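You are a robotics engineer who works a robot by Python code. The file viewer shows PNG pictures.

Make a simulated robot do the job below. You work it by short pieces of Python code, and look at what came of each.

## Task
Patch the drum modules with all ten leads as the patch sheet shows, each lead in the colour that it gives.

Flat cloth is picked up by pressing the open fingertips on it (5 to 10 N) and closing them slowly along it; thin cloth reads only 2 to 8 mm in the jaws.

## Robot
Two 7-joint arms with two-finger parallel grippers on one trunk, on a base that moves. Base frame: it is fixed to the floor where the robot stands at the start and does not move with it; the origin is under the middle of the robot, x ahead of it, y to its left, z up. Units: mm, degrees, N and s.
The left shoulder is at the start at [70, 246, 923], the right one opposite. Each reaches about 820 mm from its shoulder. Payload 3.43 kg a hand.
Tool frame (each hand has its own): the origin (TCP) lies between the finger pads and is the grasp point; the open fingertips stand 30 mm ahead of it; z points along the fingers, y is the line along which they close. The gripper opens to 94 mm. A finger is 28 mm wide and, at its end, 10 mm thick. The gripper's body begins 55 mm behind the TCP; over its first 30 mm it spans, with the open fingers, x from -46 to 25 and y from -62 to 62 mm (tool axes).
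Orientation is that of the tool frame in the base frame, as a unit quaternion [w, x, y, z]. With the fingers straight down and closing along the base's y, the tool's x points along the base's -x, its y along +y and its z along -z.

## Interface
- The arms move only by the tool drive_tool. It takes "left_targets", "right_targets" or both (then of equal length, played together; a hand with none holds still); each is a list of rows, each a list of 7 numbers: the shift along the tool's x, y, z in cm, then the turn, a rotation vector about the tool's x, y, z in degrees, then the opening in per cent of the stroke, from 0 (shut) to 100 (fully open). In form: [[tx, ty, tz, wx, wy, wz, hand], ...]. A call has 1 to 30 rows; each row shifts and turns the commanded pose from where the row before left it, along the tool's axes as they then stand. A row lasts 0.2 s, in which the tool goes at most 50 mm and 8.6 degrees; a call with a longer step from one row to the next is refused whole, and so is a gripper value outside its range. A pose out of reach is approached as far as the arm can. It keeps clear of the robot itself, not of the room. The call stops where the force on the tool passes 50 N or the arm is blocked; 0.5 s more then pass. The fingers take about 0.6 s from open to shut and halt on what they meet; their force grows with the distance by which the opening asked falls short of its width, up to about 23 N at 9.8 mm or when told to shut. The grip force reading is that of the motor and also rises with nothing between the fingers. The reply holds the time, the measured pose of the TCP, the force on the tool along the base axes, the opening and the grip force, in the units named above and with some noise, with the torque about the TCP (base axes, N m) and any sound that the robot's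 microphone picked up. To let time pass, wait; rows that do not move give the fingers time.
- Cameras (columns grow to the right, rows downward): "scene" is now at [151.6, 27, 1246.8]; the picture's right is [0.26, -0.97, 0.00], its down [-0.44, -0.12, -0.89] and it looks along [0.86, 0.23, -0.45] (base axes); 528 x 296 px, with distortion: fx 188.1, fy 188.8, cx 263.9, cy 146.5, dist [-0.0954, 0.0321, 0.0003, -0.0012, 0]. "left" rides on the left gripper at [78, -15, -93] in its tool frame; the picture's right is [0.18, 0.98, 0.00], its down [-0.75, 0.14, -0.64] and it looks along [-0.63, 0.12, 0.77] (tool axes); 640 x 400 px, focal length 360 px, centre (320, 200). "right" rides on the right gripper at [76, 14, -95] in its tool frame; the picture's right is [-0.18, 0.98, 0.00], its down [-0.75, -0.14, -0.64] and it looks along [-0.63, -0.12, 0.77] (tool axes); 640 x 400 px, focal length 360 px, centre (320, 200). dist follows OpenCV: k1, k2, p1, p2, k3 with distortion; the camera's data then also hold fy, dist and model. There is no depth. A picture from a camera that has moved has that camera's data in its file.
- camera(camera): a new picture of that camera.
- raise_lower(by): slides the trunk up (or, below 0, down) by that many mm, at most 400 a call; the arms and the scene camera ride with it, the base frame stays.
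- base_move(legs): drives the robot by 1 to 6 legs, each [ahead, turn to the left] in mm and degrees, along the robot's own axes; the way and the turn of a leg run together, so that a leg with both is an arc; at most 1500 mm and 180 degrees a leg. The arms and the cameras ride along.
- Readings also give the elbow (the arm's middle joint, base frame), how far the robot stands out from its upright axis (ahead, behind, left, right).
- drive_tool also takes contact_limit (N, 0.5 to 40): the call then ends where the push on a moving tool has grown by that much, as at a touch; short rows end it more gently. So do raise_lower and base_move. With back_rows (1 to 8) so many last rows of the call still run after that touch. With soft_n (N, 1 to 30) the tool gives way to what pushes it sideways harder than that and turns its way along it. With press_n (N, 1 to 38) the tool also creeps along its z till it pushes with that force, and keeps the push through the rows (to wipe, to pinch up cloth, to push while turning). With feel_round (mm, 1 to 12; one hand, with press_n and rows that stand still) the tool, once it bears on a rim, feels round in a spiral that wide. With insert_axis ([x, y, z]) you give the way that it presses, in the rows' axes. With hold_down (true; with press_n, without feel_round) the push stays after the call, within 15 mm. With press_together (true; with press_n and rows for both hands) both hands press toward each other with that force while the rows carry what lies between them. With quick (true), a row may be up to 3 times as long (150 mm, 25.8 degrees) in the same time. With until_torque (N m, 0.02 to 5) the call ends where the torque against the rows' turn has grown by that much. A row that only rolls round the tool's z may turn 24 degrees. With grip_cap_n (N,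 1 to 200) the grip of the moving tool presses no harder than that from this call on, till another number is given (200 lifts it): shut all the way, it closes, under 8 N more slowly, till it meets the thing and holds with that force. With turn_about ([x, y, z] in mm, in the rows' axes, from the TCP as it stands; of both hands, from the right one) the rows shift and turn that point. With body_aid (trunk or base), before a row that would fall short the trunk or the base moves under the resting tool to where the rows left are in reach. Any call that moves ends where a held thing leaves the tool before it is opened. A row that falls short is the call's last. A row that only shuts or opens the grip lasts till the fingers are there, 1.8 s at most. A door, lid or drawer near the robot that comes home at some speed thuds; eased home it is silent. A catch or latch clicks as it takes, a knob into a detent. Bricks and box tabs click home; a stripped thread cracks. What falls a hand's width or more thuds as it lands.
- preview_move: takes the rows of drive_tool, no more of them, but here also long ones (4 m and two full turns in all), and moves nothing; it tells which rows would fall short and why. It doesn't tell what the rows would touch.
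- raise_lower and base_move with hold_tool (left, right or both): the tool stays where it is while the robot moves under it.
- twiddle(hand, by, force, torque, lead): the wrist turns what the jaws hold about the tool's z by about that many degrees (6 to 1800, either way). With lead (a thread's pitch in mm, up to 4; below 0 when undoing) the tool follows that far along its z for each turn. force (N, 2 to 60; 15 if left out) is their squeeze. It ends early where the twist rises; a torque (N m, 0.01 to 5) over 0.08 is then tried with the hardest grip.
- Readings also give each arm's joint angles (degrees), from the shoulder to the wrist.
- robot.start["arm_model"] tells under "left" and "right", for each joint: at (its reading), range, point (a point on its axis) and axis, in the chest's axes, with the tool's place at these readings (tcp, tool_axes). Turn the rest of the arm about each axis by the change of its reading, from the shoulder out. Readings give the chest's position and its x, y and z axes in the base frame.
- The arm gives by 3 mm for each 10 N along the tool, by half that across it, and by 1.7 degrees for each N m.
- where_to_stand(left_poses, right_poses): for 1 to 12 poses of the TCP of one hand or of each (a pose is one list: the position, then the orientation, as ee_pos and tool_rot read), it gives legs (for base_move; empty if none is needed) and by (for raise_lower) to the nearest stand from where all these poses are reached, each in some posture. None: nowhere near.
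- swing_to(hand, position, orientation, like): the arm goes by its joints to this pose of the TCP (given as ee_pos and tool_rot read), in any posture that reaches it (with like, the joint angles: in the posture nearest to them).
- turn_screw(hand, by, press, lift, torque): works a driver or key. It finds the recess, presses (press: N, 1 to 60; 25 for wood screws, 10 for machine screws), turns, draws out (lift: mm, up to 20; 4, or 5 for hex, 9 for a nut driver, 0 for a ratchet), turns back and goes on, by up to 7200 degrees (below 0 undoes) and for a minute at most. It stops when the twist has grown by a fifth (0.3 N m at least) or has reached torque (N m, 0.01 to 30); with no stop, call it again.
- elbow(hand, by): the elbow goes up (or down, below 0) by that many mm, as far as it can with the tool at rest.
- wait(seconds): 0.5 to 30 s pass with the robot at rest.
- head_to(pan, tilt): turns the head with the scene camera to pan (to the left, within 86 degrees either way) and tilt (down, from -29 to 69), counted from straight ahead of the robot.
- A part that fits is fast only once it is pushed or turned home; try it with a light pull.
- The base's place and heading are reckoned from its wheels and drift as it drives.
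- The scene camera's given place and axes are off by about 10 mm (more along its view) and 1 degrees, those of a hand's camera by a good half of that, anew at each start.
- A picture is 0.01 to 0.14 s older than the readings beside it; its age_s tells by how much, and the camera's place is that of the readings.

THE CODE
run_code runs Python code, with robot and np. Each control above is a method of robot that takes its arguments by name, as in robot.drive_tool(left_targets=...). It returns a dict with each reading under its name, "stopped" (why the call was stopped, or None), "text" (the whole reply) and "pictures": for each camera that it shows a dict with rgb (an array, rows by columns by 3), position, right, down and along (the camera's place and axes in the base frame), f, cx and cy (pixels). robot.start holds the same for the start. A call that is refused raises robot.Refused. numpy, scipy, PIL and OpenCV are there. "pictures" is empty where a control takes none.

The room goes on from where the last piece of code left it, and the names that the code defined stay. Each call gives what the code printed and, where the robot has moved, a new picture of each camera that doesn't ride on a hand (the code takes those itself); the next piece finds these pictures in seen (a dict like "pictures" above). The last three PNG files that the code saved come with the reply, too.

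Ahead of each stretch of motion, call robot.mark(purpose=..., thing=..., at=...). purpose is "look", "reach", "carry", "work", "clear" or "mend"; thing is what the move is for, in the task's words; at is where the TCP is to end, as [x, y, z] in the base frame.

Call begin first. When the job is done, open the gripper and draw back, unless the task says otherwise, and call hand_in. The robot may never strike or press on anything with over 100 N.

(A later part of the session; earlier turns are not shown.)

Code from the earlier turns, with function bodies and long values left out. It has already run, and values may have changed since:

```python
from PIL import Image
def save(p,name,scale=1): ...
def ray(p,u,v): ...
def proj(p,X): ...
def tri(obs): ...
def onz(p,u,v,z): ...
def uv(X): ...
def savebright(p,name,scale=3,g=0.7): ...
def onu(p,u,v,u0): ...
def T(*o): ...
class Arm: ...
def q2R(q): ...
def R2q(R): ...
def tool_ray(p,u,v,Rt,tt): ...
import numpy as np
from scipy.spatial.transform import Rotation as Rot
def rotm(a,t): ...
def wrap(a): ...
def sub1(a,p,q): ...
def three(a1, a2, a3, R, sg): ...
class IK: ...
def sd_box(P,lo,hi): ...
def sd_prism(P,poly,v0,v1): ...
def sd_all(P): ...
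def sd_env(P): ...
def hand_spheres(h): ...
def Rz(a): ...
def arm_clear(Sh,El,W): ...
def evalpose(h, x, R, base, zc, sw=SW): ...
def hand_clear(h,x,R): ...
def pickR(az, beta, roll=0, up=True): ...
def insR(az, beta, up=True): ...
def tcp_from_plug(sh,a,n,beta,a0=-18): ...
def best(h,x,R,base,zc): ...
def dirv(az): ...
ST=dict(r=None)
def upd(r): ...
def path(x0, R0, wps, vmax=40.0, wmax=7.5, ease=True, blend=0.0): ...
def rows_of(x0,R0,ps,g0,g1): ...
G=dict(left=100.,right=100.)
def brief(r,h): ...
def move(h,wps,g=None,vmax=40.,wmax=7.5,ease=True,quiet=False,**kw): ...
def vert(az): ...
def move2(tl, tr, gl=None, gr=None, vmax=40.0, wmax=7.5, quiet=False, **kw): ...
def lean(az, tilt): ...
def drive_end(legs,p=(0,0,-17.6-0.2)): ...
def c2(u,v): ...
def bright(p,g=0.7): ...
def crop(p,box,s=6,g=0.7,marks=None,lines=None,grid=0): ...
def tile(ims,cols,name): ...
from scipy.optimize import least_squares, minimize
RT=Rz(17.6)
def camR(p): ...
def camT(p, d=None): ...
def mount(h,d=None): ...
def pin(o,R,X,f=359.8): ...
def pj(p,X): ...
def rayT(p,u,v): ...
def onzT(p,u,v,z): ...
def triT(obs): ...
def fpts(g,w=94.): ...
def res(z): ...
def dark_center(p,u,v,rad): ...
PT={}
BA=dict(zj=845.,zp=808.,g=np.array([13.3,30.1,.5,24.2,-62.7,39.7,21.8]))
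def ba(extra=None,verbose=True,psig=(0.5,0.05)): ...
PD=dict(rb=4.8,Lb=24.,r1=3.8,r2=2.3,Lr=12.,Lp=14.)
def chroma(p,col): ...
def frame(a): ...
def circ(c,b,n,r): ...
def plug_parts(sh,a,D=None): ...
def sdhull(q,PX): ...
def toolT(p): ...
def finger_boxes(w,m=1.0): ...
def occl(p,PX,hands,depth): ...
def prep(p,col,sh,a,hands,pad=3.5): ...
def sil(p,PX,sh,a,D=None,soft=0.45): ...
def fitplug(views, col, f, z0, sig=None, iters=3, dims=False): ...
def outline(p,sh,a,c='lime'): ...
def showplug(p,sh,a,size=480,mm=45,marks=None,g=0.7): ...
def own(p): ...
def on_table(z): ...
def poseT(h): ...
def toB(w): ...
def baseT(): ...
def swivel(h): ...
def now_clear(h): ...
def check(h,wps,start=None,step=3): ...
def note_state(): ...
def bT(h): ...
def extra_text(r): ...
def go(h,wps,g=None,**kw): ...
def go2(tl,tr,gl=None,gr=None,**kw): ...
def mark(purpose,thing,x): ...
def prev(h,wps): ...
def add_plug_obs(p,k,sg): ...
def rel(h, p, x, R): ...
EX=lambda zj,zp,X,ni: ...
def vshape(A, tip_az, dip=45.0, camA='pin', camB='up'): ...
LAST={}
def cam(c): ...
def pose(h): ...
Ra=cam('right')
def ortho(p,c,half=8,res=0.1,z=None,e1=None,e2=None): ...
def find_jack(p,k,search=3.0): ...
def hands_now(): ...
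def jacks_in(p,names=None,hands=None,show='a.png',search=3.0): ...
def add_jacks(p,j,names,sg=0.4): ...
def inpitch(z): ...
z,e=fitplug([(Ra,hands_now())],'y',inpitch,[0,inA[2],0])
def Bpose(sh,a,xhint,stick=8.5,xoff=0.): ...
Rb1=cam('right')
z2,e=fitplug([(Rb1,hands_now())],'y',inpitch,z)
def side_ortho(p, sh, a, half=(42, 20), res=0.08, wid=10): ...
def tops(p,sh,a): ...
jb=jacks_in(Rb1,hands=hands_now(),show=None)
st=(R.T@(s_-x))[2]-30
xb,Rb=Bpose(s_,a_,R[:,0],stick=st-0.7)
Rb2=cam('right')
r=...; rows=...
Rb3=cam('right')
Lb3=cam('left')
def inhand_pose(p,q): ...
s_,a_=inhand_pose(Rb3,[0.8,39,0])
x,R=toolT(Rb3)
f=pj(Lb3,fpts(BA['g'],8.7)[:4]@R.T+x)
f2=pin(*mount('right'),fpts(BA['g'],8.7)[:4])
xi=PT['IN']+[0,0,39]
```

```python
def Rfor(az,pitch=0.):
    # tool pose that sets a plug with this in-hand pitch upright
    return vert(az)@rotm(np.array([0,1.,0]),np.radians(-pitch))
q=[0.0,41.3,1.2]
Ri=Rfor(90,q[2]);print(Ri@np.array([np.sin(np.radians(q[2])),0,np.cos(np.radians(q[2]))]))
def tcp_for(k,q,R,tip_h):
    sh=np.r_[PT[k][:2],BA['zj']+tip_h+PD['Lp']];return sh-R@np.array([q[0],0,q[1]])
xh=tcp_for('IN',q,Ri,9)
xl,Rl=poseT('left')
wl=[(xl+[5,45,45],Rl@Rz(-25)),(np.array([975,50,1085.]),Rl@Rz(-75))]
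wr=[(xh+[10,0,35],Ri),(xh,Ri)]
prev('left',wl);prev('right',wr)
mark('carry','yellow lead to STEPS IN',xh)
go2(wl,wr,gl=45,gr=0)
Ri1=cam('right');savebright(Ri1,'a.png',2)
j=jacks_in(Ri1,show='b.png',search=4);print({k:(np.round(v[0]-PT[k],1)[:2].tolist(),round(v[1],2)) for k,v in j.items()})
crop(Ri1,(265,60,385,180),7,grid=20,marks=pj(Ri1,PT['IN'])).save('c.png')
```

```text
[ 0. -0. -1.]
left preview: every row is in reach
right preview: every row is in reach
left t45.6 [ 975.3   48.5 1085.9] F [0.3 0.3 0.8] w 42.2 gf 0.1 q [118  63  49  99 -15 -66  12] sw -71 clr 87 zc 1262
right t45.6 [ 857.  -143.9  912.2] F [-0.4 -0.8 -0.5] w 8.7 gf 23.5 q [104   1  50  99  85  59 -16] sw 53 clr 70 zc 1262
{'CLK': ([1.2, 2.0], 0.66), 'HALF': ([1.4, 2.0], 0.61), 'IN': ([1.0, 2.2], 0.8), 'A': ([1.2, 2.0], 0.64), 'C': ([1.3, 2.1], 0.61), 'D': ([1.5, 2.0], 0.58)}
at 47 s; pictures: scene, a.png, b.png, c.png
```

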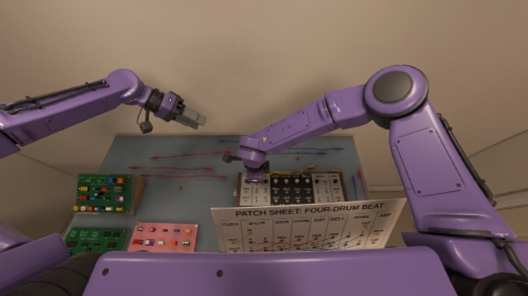

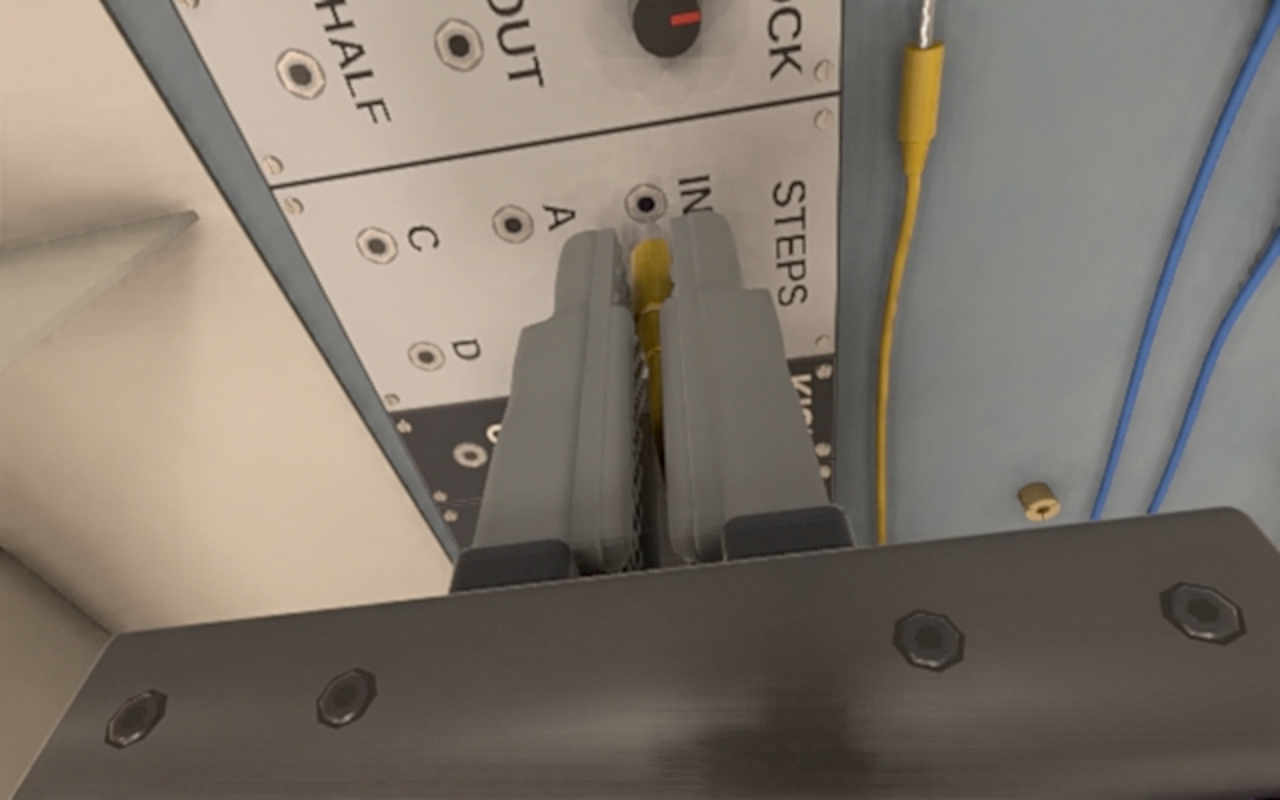

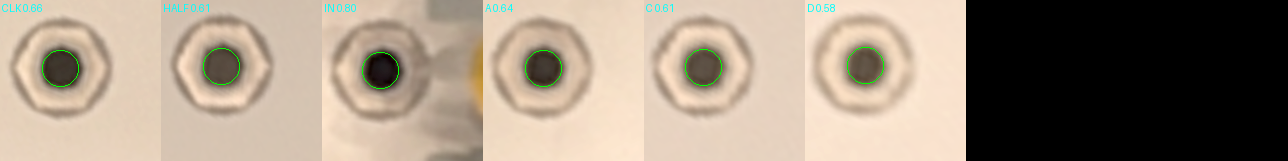

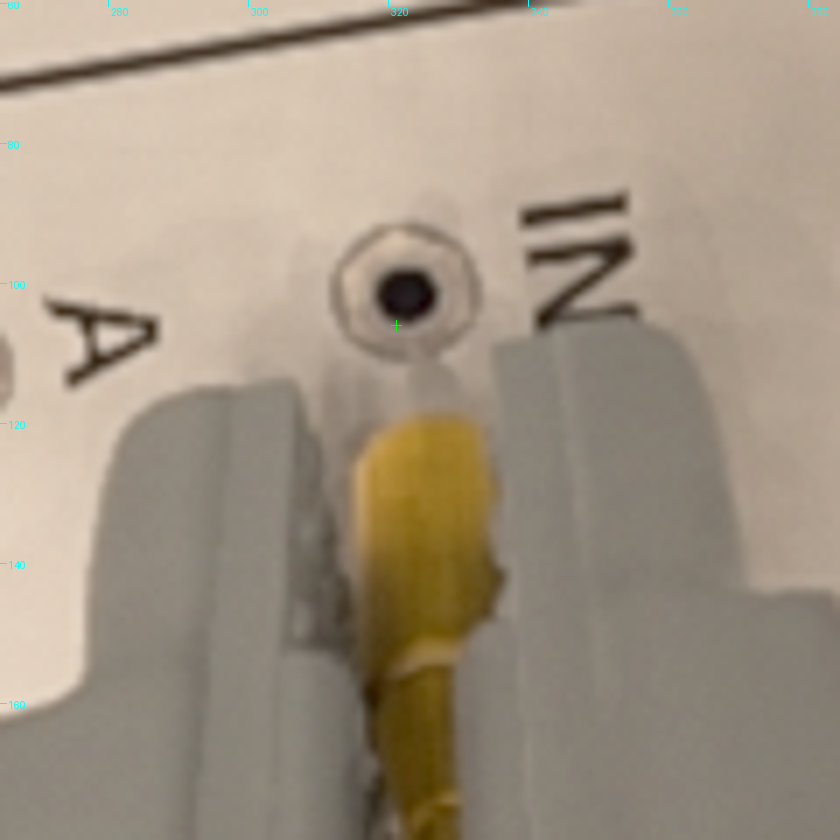

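```python
add_jacks(Ri1,j,list(j),0.25)
ba(EX,psig=(1.1,0.12))
def register(p,j,use=None,pri=(1.5,0.15)):
    ks=[k for k in j if (k in use if use else j[k][1]>0.35)]
    px=np.array([pj(p,j[k][0])[0] for k in ks]);X=np.array([PT[k] for k in ks]);o,R=camT(p)
    def f(e): return np.r_[((pin(o+e[:3],Rot.from_rotvec(np.radians(e[3:])).as_matrix()@R,X)-px)/0.3).ravel(),e[:3]/pri[0],e[3:]/pri[1]]
    s=least_squares(f,np.zeros(6),loss='soft_l1');e=s.x;dR=Rot.from_rotvec(np.radians(e[3:])).as_matrix()
    return (lambda Y:o+e[:3]+dR@(Y-o)),e,float(np.sqrt((s.fun[:-6]**2).mean())*0.3)
j=jacks_in(Ri1,show=None,search=4);fx,e,rms=register(Ri1,j);print(e,rms)
for zs in (39,41.3,43):
    s=least_squares(lambda q:tops(Ri1,*inhand_pose(Ri1,[q[0],zs,q[1]]))-[111.3,118.3,153.5,174.0],[0,0])
    s_,a_=inhand_pose(Ri1,[s.x[0],zs,s.x[1]]);tip=fx(s_+a_*PD['Lp']);print(zs,s.x,'tip-jack',tip-fx(j['IN'][0]),tip-PT['IN'],a_,pj(Ri1,s_+a_*13.5))
```

```text
DL [-1.29  8.54 -3.01  0.48 -0.13 -0.46] [-3.31  1.04  5.26  0.1   0.27  0.03] 
g [ 13.56  30.2    0.89  24.03 -63.42  39.86  21.87] zj 845.646238298547 zp 804.8826573009607 cost 27.473838204563297
left 27 rms 0.29 e [ 0.32  0.49  0.16  0.02 -0.02 -0.01]
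right 27 rms 0.33 e [ 0.23  0.31 -0.15 -0.06 -0.03 -0.02]
left 4 rms 0.52 e [ 0.1   1.44 -1.48  0.07 -0.03 -0.02]
left 3 rms 0.88 e [-0.16  0.59 -0.29  0.04  0.01  0.02]
left 9 rms 0.12 e [-0.02  0.35 -0.57  0.04 -0.01 -0.02]
right 7 rms 0.34 e [ 0.74 -0.75 -0.63 -0.06 -0.04 -0.03]
right 5 rms 0.18 e [-0.59 -1.34  0.3  -0.06  0.04  0.03]
right 6 rms 0.1 e [-0.62 -1.2   0.01 -0.02  0.02  0.01]
[-0.57 -1.21  0.03 -0.01  0.04  0.03] 0.07047775320520969
39 [1.15 0.65] tip-jack [ 1.27  1.14 13.72] [ 1.23  1.1  13.77] [ 0. -0. -1.] [[325.22 113.38]]
41.3 [-0.09  1.3 ] tip-jack [ 1.27  0.03 11.43] [ 1.24 -0.01 11.48] [ 0.    0.01 -1.  ] [[325.56 113.21]]
43 [-1.    1.78] tip-jack [ 1.28 -0.79  9.75] [ 1.24 -0.82  9.8 ] [ 0.    0.02 -1.  ] [[325.8 113.1]]
at 47 s; pictures: none, as the robot has not moved
```

```python
def rowT(h,d,g=None,R=None):
    R=poseT(h)[1] if R is None else R
    return [float(a) for a in R.T@np.array(d,float)/10]+[0,0,0,G[h] if g is None else g]
def drv(h,rows,**kw):
    r=upd(robot.drive_tool(**{h+'_targets':rows},**kw));G[h]=rows[-1][6];bT(h);extra_text(r);note_state();return r
mark('work','yellow lead into STEPS IN',tcp_for('IN',q,Ri,-14))
rows=[rowT('right',[-1.6,0,-5]),rowT('right',[0,0,-3.5])]+[rowT('right',[0,0,-1.5])]*6
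r=drv('right',rows,contact_limit=3)
Ri2=cam('right');j=jacks_in(Ri2,show=None,search=4);print({k:round(v[1],2) for k,v in j.items()})
fx,e,rms=register(Ri2,j,use=['CLK','HALF','A','C','D']);print(e,rms)
s_,a_=inhand_pose(Ri2,[-0.09,41.3,1.3]);print('tip',fx(s_+a_*PD['Lp'])-PT['IN'],r['right_wrist_torque'])
crop(Ri2,(265,60,385,180),7,grid=20).save('a.png')
```

```text
right t48.9 [ 854.6 -144.8  902.3] F [ 0.2  0.9 -0.2] w 8.7 gf 22.9 q [103   0  50  99  84  58 -15] sw 53 clr 67 zc 1262
   >> stopped in row 6 (right hand): the force on the tool changed by as much as was asked; the commanded pose now lies on the row's line, as far along as the tool got ["stopped in row 6 (right hand): the force on the tool changed by as much as was asked; the commanded pose now lies on the row's line, as far along as the tool got"]
{'CLK': 0.65, 'HALF': 0.59, 'A': 0.67, 'C': 0.61, 'D': 0.57}
[ 0.11 -0.98  0.18 -0.04 -0.02  0.03] 0.08768924021137975
tip [-0.26 -1.01  1.45] [0.06, -0.01, 0.01]
at 50 s; pictures: scene, a.png
```

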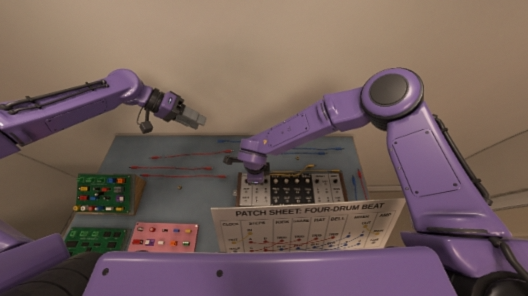

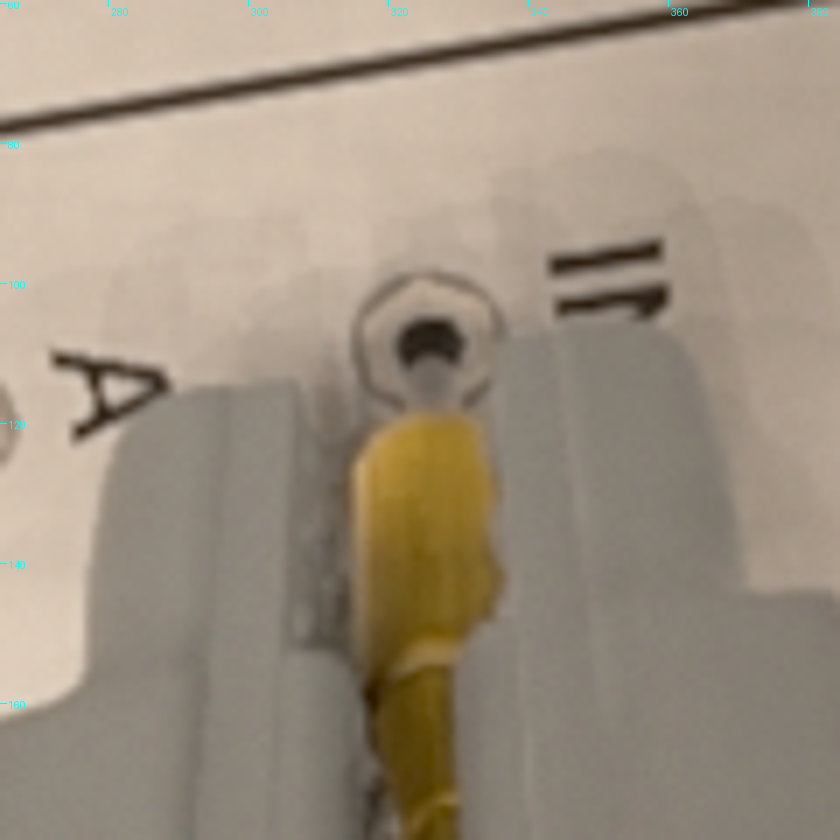

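```python
rows=[rowT('right',[0,1.7,0])]+[rowT('right',[0,0,-1.5])]*5
r=drv('right',rows,contact_limit=3)
Ri3=cam('right');j=jacks_in(Ri3,show=None,search=4)
fx,e,rms=register(Ri3,j,use=['CLK','HALF','A','C','D']);print(e,rms)
s_,a_=inhand_pose(Ri3,[-0.09,41.3,1.3]);print('tip',fx(s_+a_*PD['Lp'])-PT['IN'],r['right_wrist_torque'])
crop(Ri3,(265,60,385,180),7,grid=20).save('a.png')
```

```text
right t56.2 [ 854.6 -143.1  898.7] F [ 0.3 -0.2 -0.3] w 8.7 gf 23.1 q [102   0  50  98  84  58 -15] sw 53 clr 66 zc 1262
   >> stopped in row 6 (right hand): the force on the tool changed by as much as was asked; the commanded pose now lies on the row's line, as far along as the tool got ["stopped in row 6 (right hand): the force on the tool changed by as much as was asked; the commanded pose now lies on the row's line, as far along as the tool got"]
[ 0.37 -0.97  0.35 -0.04 -0.02 -0.06] 0.09122888288290269
tip [-0.11  0.73 -1.97] [0.02, -0.01, 0.01]
at 57 s; pictures: scene, a.png
```

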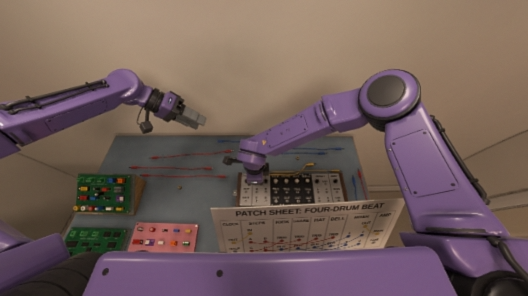

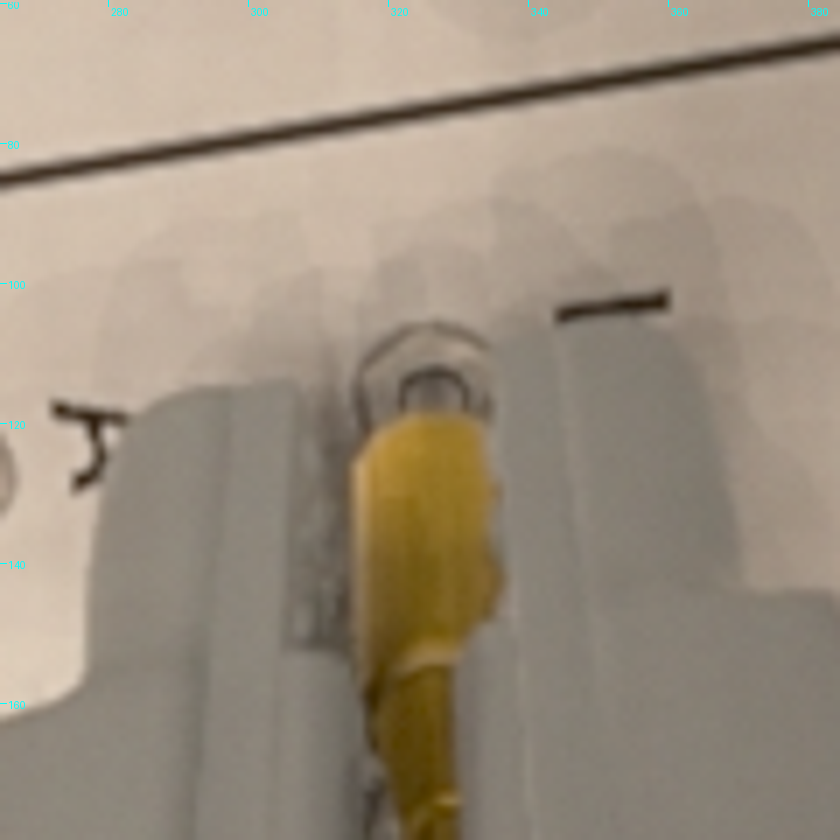

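```python
r=drv('right',[[0,0,0,0,0,0,0]]*8,press_n=12)
Ri4=cam('right');j=jacks_in(Ri4,show=None,search=4);print({k:round(v[1],2) for k,v in j.items()})
fx,e,rms=register(Ri4,j,use=['CLK','HALF','A','C','D']);print(e,rms)
s_,a_=inhand_pose(Ri4,[-0.09,41.3,1.3]);print('tip',fx(s_+a_*PD['Lp'])-PT['IN'],r['right_wrist_torque'])
crop(Ri4,(265,60,385,180),7,grid=20).save('a.png');print(r['text'])
```

```text
right t63.4 [ 855.7 -143.7  890.2] F [-0.6 -0.6  8. ] w 8.7 gf 22.9 q [102  -1  49  97  83  58 -15] sw 53 clr 63 zc 1261
{'CLK': 0.66, 'HALF': 0.61, 'C': 0.6, 'D': 0.57}
[-0.63 -0.34  1.05 -0.08  0.04 -0.11] 0.09964807850620794
tip [-0.02  0.81 -9.82] [-0.04, -0.01, 0.01]
clock: 63.4
left_ee_pos: [913.7, 341.2, 1086.5]
left_tool_rot: [0.107, -0.022, 0.923, -0.368]
left_force: [0.2, 0.1, -0.1]
left_mean force: [-0.22, 0.08, 0.05]
left_wrist_torque: [0.0, -0.03, 0.01]
left_width: 42.2
left_finger_force: 0.0
left_joint angles: [117.9, 62.9, 48.9, 98.9, -14.5, -66.6, 12.1]
left_elbow: [553.7, 510.1, 1314.7]
right_ee_pos: [858.4, 120.3, 891.3]
right_tool_rot: [0.006, 0.591, 0.807, -0.003]
right_force: [-0.4, -0.8, 8.0]
right_mean force: [0.21, -0.47, 5.95]
right_wrist_torque: [-0.04, -0.01, 0.01]
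right_width: 8.7
right_finger_force: 22.9
right_joint angles: [101.5, -0.7, 49.0, 97.2, 83.3, 57.5, -15.1]
right_elbow: [906.3, -126.3, 1300.8]
right joints allow a turn about the tool's z of: [190.0, -150.0]
trunk travel left (down, up): [-842.0, -2.0]
robot x, y, heading: [501.6, -23.0, 17.5]
stands out: [561.0, 272.0, 569.0, 313.0]
chest position: [498.7, -24.0, 1261.1]
chest axes: [[0.9536, 0.301, 0.0004], [-0.301, 0.9536, 0.0], [-0.0004, -0.0001, 1.0]]
head pan, tilt: [0.0, 58.0]
at 65 s; pictures: scene, a.png
```

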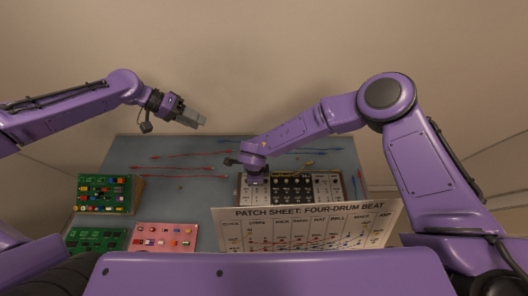

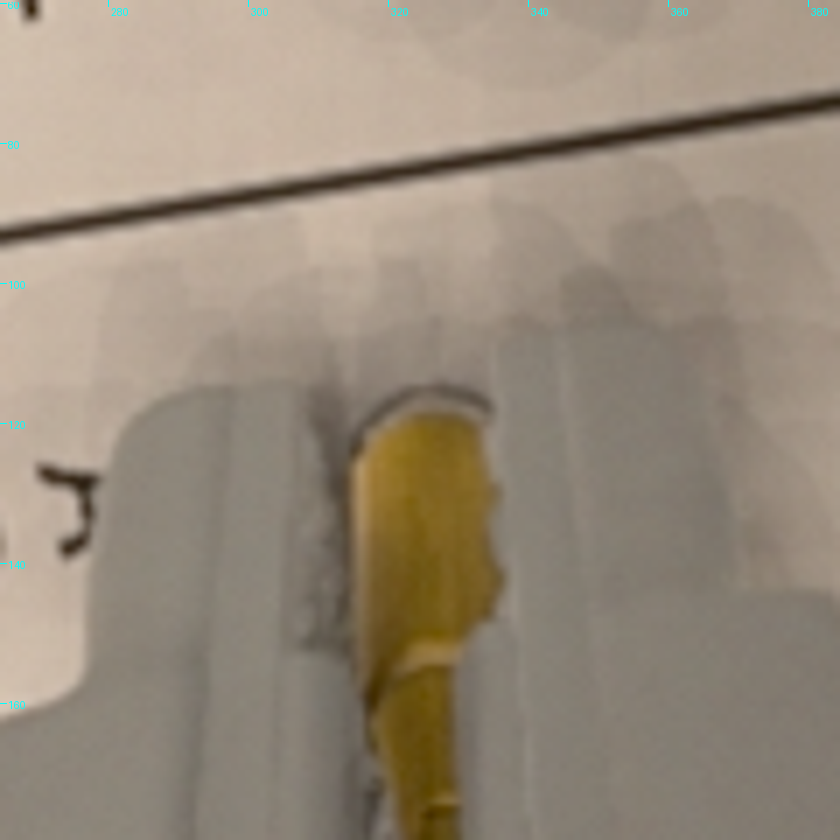

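```python
r=drv('right',[rowT('right',[0,0,-1.5])]*7,contact_limit=11)
Ri5=cam('right');j=jacks_in(Ri5,show=None,search=4);print({k:round(v[1],2) for k,v in j.items()})
fx,e,rms=register(Ri5,j,use=['CLK','HALF','C','D']);print(e,rms)
s_,a_=inhand_pose(Ri5,[-0.09,41.3,1.3]);print('tip',fx(s_+a_*PD['Lp'])-PT['IN'],r['right_wrist_torque'])
crop(Ri5,(265,60,385,180),7,grid=20).save('a.png')
```

```text
right t70.6 [ 855.1 -142.2  886.4] F [-0.8  1.9  0.7] w 8.7 gf 22.7 q [101  -1  49  97  83  57 -15] sw 54 clr 61 zc 1261
   >> stopped in row 6 (right hand): the force on the tool changed by as much as was asked; the commanded pose now lies on the row's line, as far along as the tool got ['heard: snap', "stopped in row 6 (right hand): the force on the tool changed by as much as was asked; the commanded pose now lies on the row's line, as far along as the tool got"]
{'CLK': 0.66, 'HALF': 0.61, 'C': 0.59, 'D': 0.56}
[-0.21 -1.21  0.47 -0.07  0.02  0.05] 0.11640322569324985
tip [ -0.08   1.48 -14.1 ] [0.1, 0.04, 0.02]
at 72 s; pictures: scene, a.png
```

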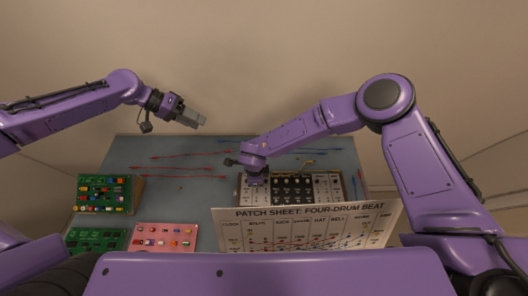

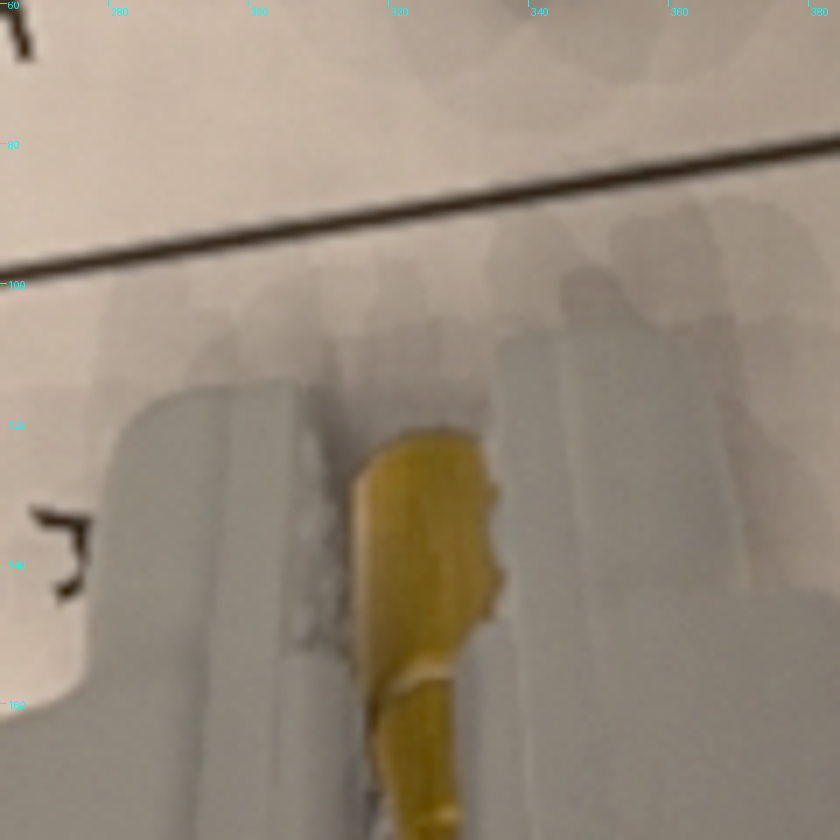

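```python
x,R=poseT('right')
xo=x+[12,-8,105]
mark('clear','yellow lead',xo)
rows=[[0,0,0,0,0,0,22]]+rows_of(RT@x,RT@R,path(RT@x,RT@R,toB([(x+[0,0,55],R),(xo,R)]),30),22,36)
drv('right',rows)
Ro=cam('right');savebright(Ro,'a.png',2);crop(cam('scene'),(150,60,400,220),5).save('b.png');savebright(cam('left'),'c.png',2)
```

```text
right t75.0 [ 866.6 -151.1  992.7] F [ 0.7 -0.  -0.4] w 34.1 gf 0.0 q [113   7  56 104  90  67 -24] sw 53 clr 87 zc 1262
at 78 s; pictures: scene, a.png, b.png, c.png
```

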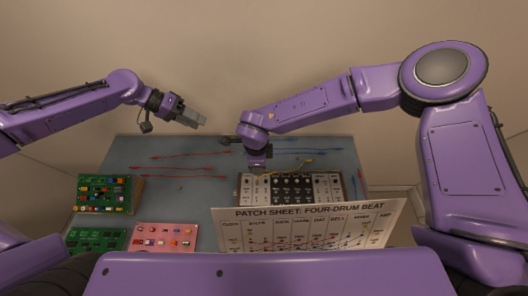

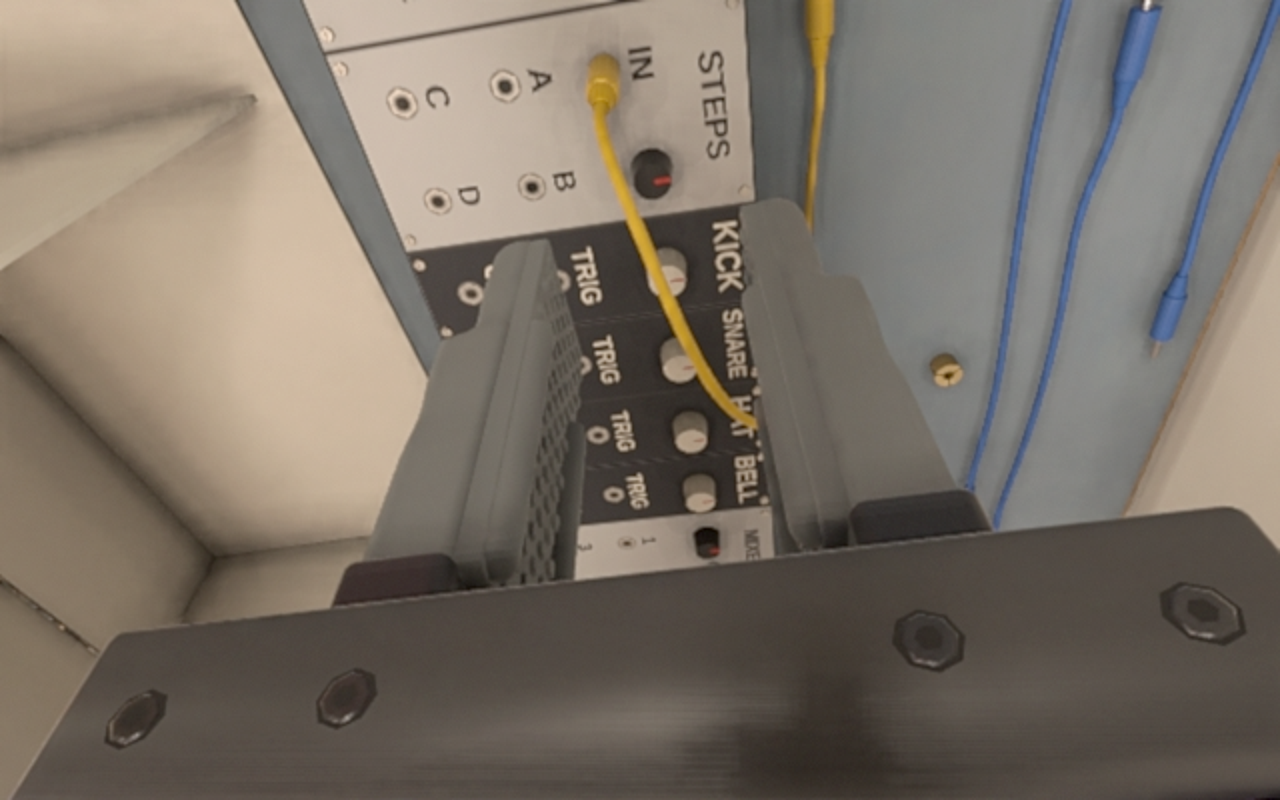

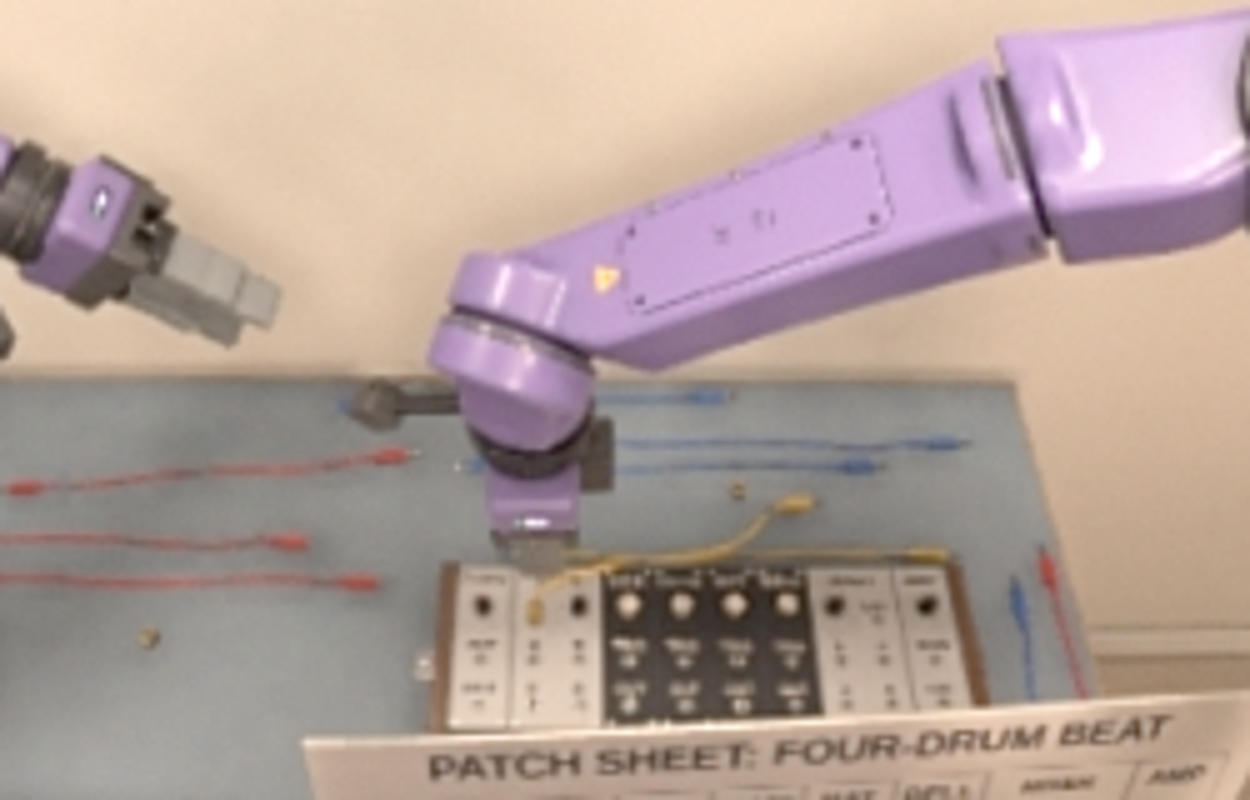

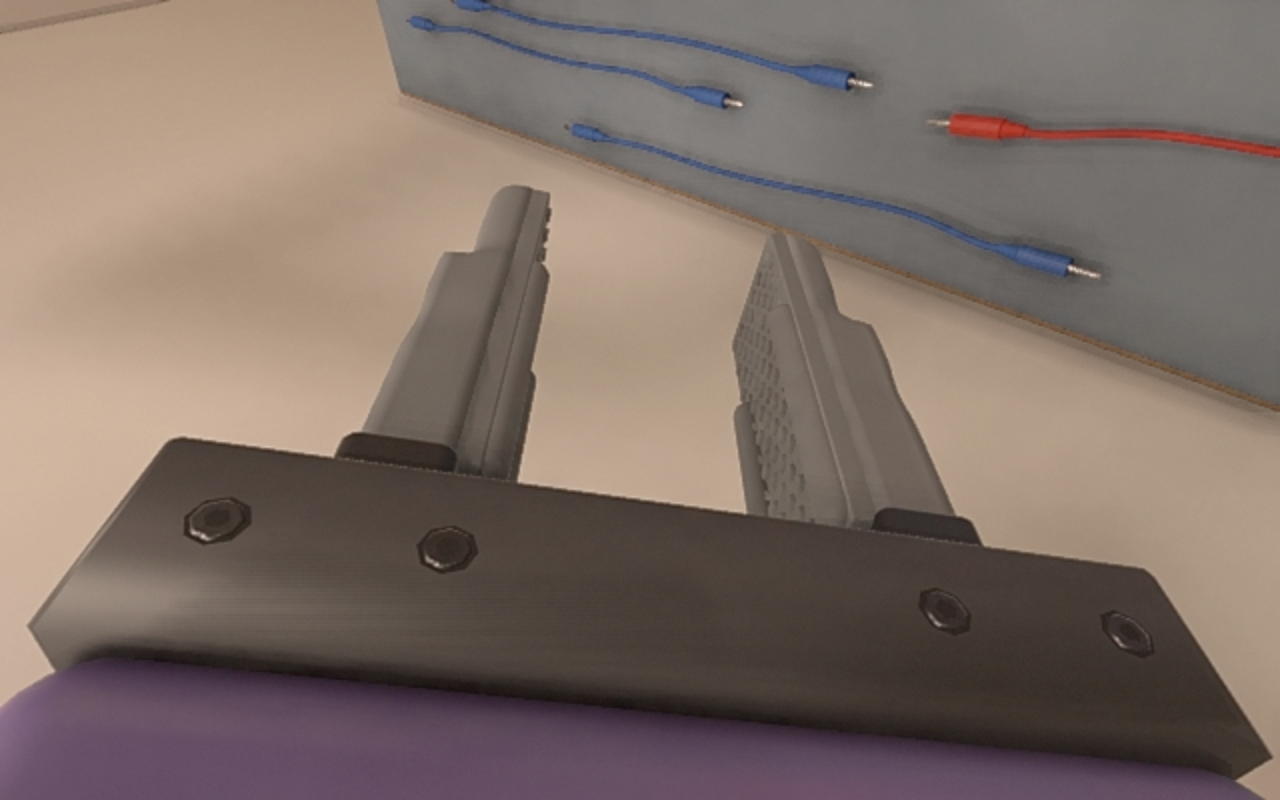

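```python
lib7='''
EOFF=dict(left=np.array([0,0.6,-0.5]),right=np.array([-0.1,-0.9,0.]))
def pose(h):
    p=LAST.get(h)
    if p is None or p['t']!=ST['r']['clock']: p=cam(h)
    x,R=toolT(p);return (RT@x+p['tt'])/2,RT@R
def scT(p,u,v,z=805.):
    return uv(onz(p,u,v,z))
def roll_wps(x0,R0,x1,R1,sign,n=3,lift=0.):
    # waypoints from pose 0 to pose 1: the fingers' direction turns the short way, the roll about them goes the way of sign
    z0,z1=R0[:,2],R1[:,2];ax=np.cross(z0,z1);s=np.linalg.norm(ax);an=np.arctan2(s,z0@z1);ax=ax/s if s>1e-6 else np.array([1.,0,0])
    Rm=rotm(ax,an)@R0;ro=np.degrees(np.arctan2(R1[:,0]@Rm[:,1],R1[:,0]@Rm[:,0]))
    if sign and ro*sign<0: ro+=360*sign
    return [(x0+(x1-x0)*t+np.array([0,0,lift*np.sin(np.pi*t)]),rotm(ax,an*t)@R0@Rz(ro*t)) for t in np.arange(1,n+1)/n]
def hover_pose(z,pinside=True,h=45.,roll=0.):
    sh,a=on_table(z);R=vert(z[2] if pinside else z[2]+180)
    R=rotm(a,np.radians(roll))@R
    return sh+6.5*a-R[:,2]*(25.2+h),R
'''
open('lib7.py','w').write(lib7);exec(lib7)
Sx=cam('scene')
off=PT['s_brass2']-scT(Sx,150+738/5-.5,60+491/5-.5,806);print(off)
pa=scT(Sx,150+812/5-.5,60+502/5-.5)+off;pb=scT(Sx,150+778/5-.5,60+508/5-.5)+off;print(pa,pb)
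az=np.degrees(np.arctan2(*(pa-pb)[1::-1]));zP=np.array([pa[0],pa[1],az]);print(zP)
xh,Rh=hover_pose(zP,h=50)
x0,R0=poseT('right')
wr=roll_wps(x0,R0,xh+[0,0,70],Rh,+1,lift=15)+[(xh,Rh)]
a,n,RA,RB=vshape('right',-65)
H=np.array([915,-270,975.])
xl,Rl=poseT('left')
wl=roll_wps(xl,Rl,H-a*230+[20,30,-20],RB,-1)
check('right',wr,step=6);check('left',wl,step=6);prev('left',wl);prev('right',wr)
check('right',[(H+6*a+25.5*n,RA)],start=(xh,Rh),step=100);check('left',[(H-40*a,RB)],start=wl[-1],step=100)
print(wl[-1][0])
```

```text
[-2.56 -3.53  0.66]
[ 979.33 -389.47  805.66] [ 973.53 -358.47  805.66]
[ 979.33 -389.47  -79.41]
0 [ 869. -158.  993.] hand 91 swivel ik (6, 120) clear (6, 96) maxc 109
6 [ 898. -221.  992.] hand 112 swivel ik (6, 120) clear (6, 96) maxc 113
12 [ 928. -284.  983.] hand 83 swivel ik (-6, 120) clear (-6, 96) maxc 113
18 [ 957. -347.  967.] hand 89 swivel ik (-18, 120) clear (-18, 102) maxc 108
24 [ 981. -396.  900.] hand 75 swivel ik (-24, 120) clear (-24, 96) maxc 84
25 [ 981. -396.  880.] hand 75 swivel ik (-24, 120) clear (-24, 90) maxc 84
0 [ 973.   45. 1087.] hand 87 swivel ik (-114, 42) clear (-114, 42) maxc 94
6 [ 934.   -5. 1098.] hand 125 swivel ik (-108, 30) clear (-108, 30) maxc 153
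12 [ 895.  -55. 1109.] hand 115 swivel ik (-108, 24) clear (-108, 24) maxc 156
17 [ 866.  -93. 1118.] hand 68 swivel ik (-120, 18) clear (-120, 18) maxc 114
left preview: every row is in reach
right preview: every row is in reach
0 [ 977. -388.  888.] hand 78 swivel ik (-24, 120) clear (-24, 96) maxc 85
7 [ 924. -290.  989.] hand 77 swivel ik (-24, 120) clear (-24, 108) maxc 84
0 [ 870. -108. 1106.] hand 68 swivel ik (-120, 18) clear (-120, 18) maxc 102
5 [ 903. -244. 1003.] hand 75 swivel ik (-120, 0) clear (-120, 0) maxc 82
[ 866.27  -92.6  1117.63]
at 83 s; pictures: scene
```

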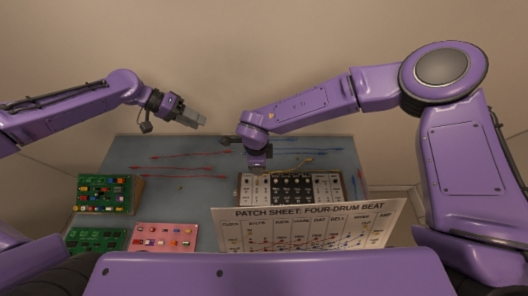

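```python
lib8='''
def go2(tl,tr,gl=None,gr=None,dl=0,dr=0,vl=(40,7.5),vr=(40,7.5),sync=False,**kw):
    args={}
    for h,t,g,d,v in (('left',tl,gl,dl,vl),('right',tr,gr,dr,vr)):
        x0,R0=pose(h);g1=G[h] if g is None else g
        args[h+'_targets']=[[0,0,0,0,0,0,G[h]]]*d+rows_of(x0,R0,path(x0,R0,toB(t),*v),G[h],g1);G[h]=g1
    n=max(len(v) for v in args.values())
    for h in ('left','right'): args[h+'_targets']+=[[0,0,0,0,0,0,G[h]]]*(n-len(args[h+'_targets']))
    for i in range(0,n,30):
        r=upd(robot.drive_tool(**{k:v[i:i+30] for k,v in args.items()},**kw))
        if r['stopped']: break
    bT('left');bT('right');extra_text(r);note_state();return r
def look_plug(h,col,z0,name='a.png'):
    p=cam(h);z,e=fitplug([(p,own(p))],col,on_table,z0,iters=4);print('plug',z,'rms',round(e,3),'moved',z-z0)
    im=Image.fromarray(bright(p)).resize((960,600),Image.BICUBIC);tile([im,showplug(p,*on_table(z),size=600,mm=35)],2,name)
    Image.open(name).crop((0,0,1560,600)).save(name)
    return p,z
'''
open('lib8.py','w').write(lib8);exec(lib8)
mark('reach','yellow lead, second plug',xh)
go2(wl,wr,gl=50,gr=34)
pP,zP=look_plug('right','y',zP)
```

```text
left t89.6 [ 865.1  -93.2 1118. ] F [ 0.3 -0.5 -0.4] w 46.4 gf 0.0 q [158  37  20 140  -2  -6 120] sw -40 clr 115 zc 1254
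right t89.6 [ 979.8 -398.5  880.9] F [ 0.7 -0.3  0. ] w 32.2 gf 0.0 q [103  34  41  92  88  57 112] sw 52 clr 56 zc 1254
plug [ 985.74 -385.99  -81.78] rms 0.099 moved [ 6.41  3.48 -2.37]
at 91 s; pictures: scene, a.png
```

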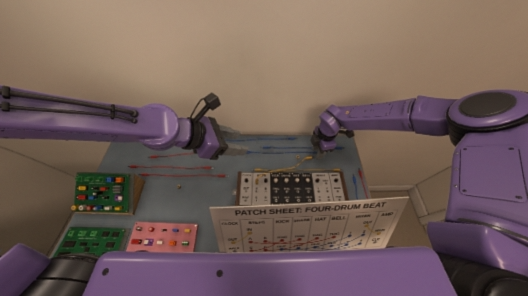

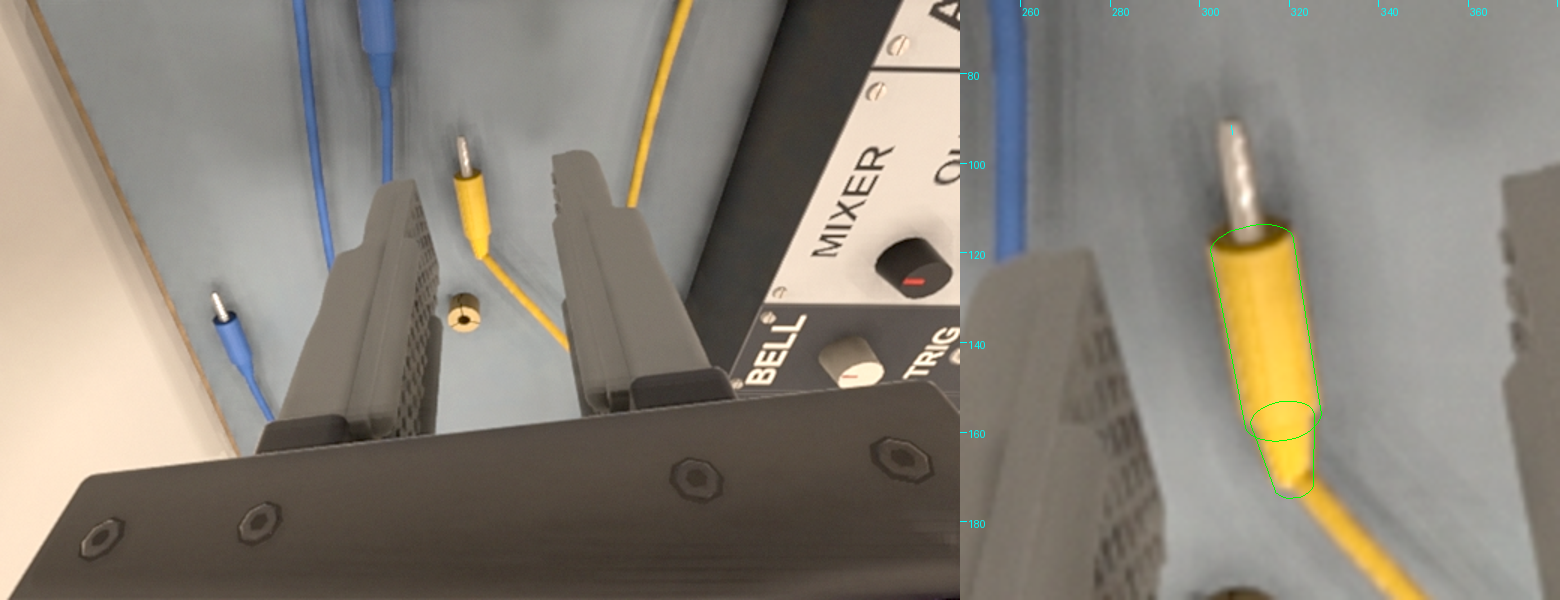

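```python
lib9='''
HELD={}
def pick(h,p,z,thing,pinside=True,gopen=21,roll=0.,over=7.3,zt=829.6,close=True):
    # over: length of the plug's body between the pads
    sh,a=on_table(z);xt,Rt=toolT(p);xf,_=poseT(h)
    R=rotm(a,np.radians(roll))@vert(z[2] if pinside else z[2]+180)
    x=sh+(14-over)*a-R[:,2]*25.2
    d=x-xt
    if roll==0: d[2]=zt-(xf[2]+EOFF[h][2])
    x1=xf+d;mark('reach',thing,x1)
    up=-R[:,2]
    ps=path(xf,Rt,[(x1+up*16,R)],22,7.5,ease=False)+[(x1+up*6,R,1),(x1+up*1.5,R,1),(x1,R,1)]
    rows=rows_of(xf,Rt,ps,G[h],gopen)+[[0,0,0,0,0,0,gopen]]
    r=drv(h,rows);q=cam(h);F=RT.T@np.array(r[h+'_force'])
    if not close: return q
    return grip(h,q,z,thing,pinside)
def grip(h,q,z,thing,pinside=True):
    col=thing[0];x,R=toolT(q)
    zz,e=fitplug([(q,own(q))],col,on_table,z,iters=4);sh,a=on_table(zz)
    # plug in the hand: along the ray, at 4.75 mm from the tips
    o=R.T@(camT(q)[0]-x);s=R.T@(sh-x);s=o+(s-o)*(25.3-o[2])/(s[2]-o[2])
    print('in hand',s,'axis',R.T@a,'rms',round(e,3))
    F=RT.T@np.array(ST['r'][h+'_force'])
    r=drv(h,[[0,0,-max(0,F[2]-1)*0.03,0,0,0,12],[0,0,0,0,0,0,0]])
    HELD[h]=dict(s=np.array([s[0],0,25.3]),sg=1 if pinside else -1,col=col)
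    c=cam(h);tile([crop(q,(255,70,395,230),4,grid=20),crop(c,(255,70,395,230),4,grid=20)],2,'a.png');return c
'''
open('lib9.py','w').write(lib9);exec(lib9)
c=pick('right',pP,zP,'yellow lead, second plug',gopen=20)
```

```text
right t92.3 [ 986.6 -390.7  829.9] F [ 0.5 -1.8  1.3] w 18.5 gf 0.3 q [ 94  30  42  84  87  53 115] sw 52 clr 36 zc 1254
in hand [-6.92 -1.8  25.3 ] axis [1. 0. 0.] rms 0.151
right t95.9 [ 986.  -391.6  830.3] F [-0.6 -0.5  2.5] w 8.6 gf 23.5 q [ 94  30  42  84  88  53 115] sw 52 clr 36 zc 1254
at 96 s; pictures: scene, a.png
```

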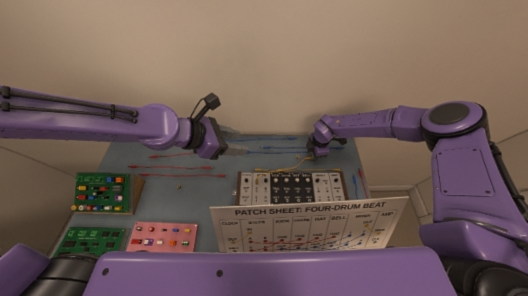

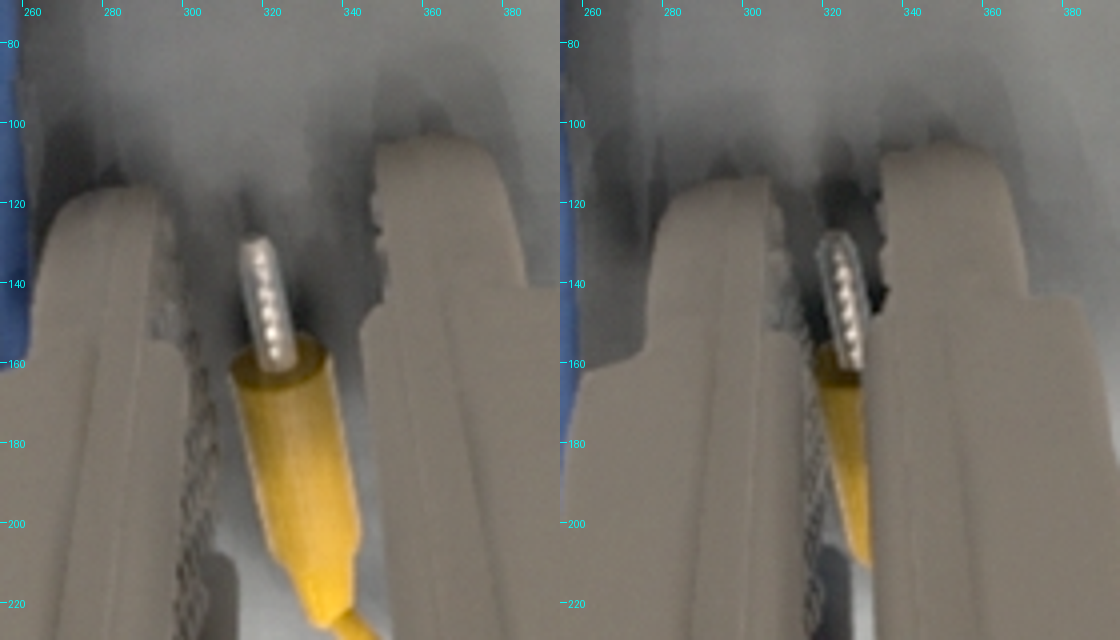

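```python
lib10='''
OTHER=dict(left='right',right='left')
def handposes(A,H,az,dip=45.):
    hd=HELD[A];a,n,RA,RB=vshape(A,az,dip,'pin' if hd['sg']>0 else 'cable')
    return a,n,(np.array(H,float)-RA@hd['s'],RA),(np.array(H,float)-a*39,RB)
def plug_in_A(A,q):
    # q: lateral offset, offset along the fingers, pitch
    xa,RA=poseT(A);hd=HELD[A];b=np.radians(q[2] if len(q)>2 else hd.get('pitch',0.))
    return xa+RA@(hd['s']+[0,q[0],q[1]]),RA@np.array([hd['sg']*np.cos(b),0,np.sin(b)])
def look_pass(B,name='a.png'):
    A=OTHER[B];p=cam(B);col=HELD[A]['col']
    xt,Rt=toolT(p);xf,_=poseT(B);dd=xt-xf     # into the picture's frame
    xa,RA=poseT(A);hands=[(xt,Rt,p['w']),(xa+dd,RA,ST['r'][A+'_width'])]
    def f(q):
        s,a=plug_in_A(A,q);return s+dd+(EOFF[A]-EOFF[B]),a
    q,e=fitplug([(p,own(p))],col,f,[0,0],iters=4);s,a=f(q)
    print('offset',q,'rms',round(e,3),'in taker',Rt.T@(s-xt),Rt.T@a)
    tile([Image.fromarray(bright(p)).resize((960,600),Image.BICUBIC),showplug(p,s,a,size=600,mm=25)],2,name);Image.open(name).crop((0,0,1560,600)).save(name)
    return p,s-dd,a
def advance(B,s,a,thing,gap=2.5,corr=1.0,g=24):
    A=OTHER[B];x,R=poseT(B);over=14-abs(HELD[A]['s'][0]) if HELD[A]['s'][0]*HELD[A]['sg']<0 else 14+abs(HELD[A]['s'][0])
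    xb,Rb=Bpose(s,a,R[:,0],stick=over+gap-corr)
    mark('reach',thing,xb)
    return go(B,[(xb,Rb)],g=g,vmax=18)
'''
open('lib10.py','w').write(lib10);exec(lib10)
a,n,(xA,RA),(xB,RB)=handposes('right',[915,-270,975],-65)
x,R=poseT('right')
wr=[(x+[-8,8,40],R),(xA,RA)];wl=[(xB-55*a,RB)]
prev('left',wl);prev('right',wr)
mark('carry','yellow lead, second plug',xA)
go2(wl,wr,gl=50,gr=0,dl=3)
pB,s_,a_=look_pass('left');crop(cam('scene'),(170,80,400,220),4).save('b.png')
```

```text
left preview: every row is in reach
right preview: every row is in reach
left t98.4 [ 887.4 -209.8 1041.2] F [ 0.8 -0.7  0.2] w 46.4 gf 0.1 q [132  14  37 125  -6  14 123] sw -36 clr 72 zc 1254
right t98.4 [ 925.5 -291.3  986.7] F [-0.4 -0.3  0. ] w 8.5 gf 22.9 q [ 93  48  65  96 121  69  69] sw 74 clr 49 zc 1254
offset [-1.66  0.92] rms 0.225 in taker [ 0.22 -1.09 95.58] [-0.01  0.    1.  ]
at 98 s; pictures: scene, a.png, b.png
```

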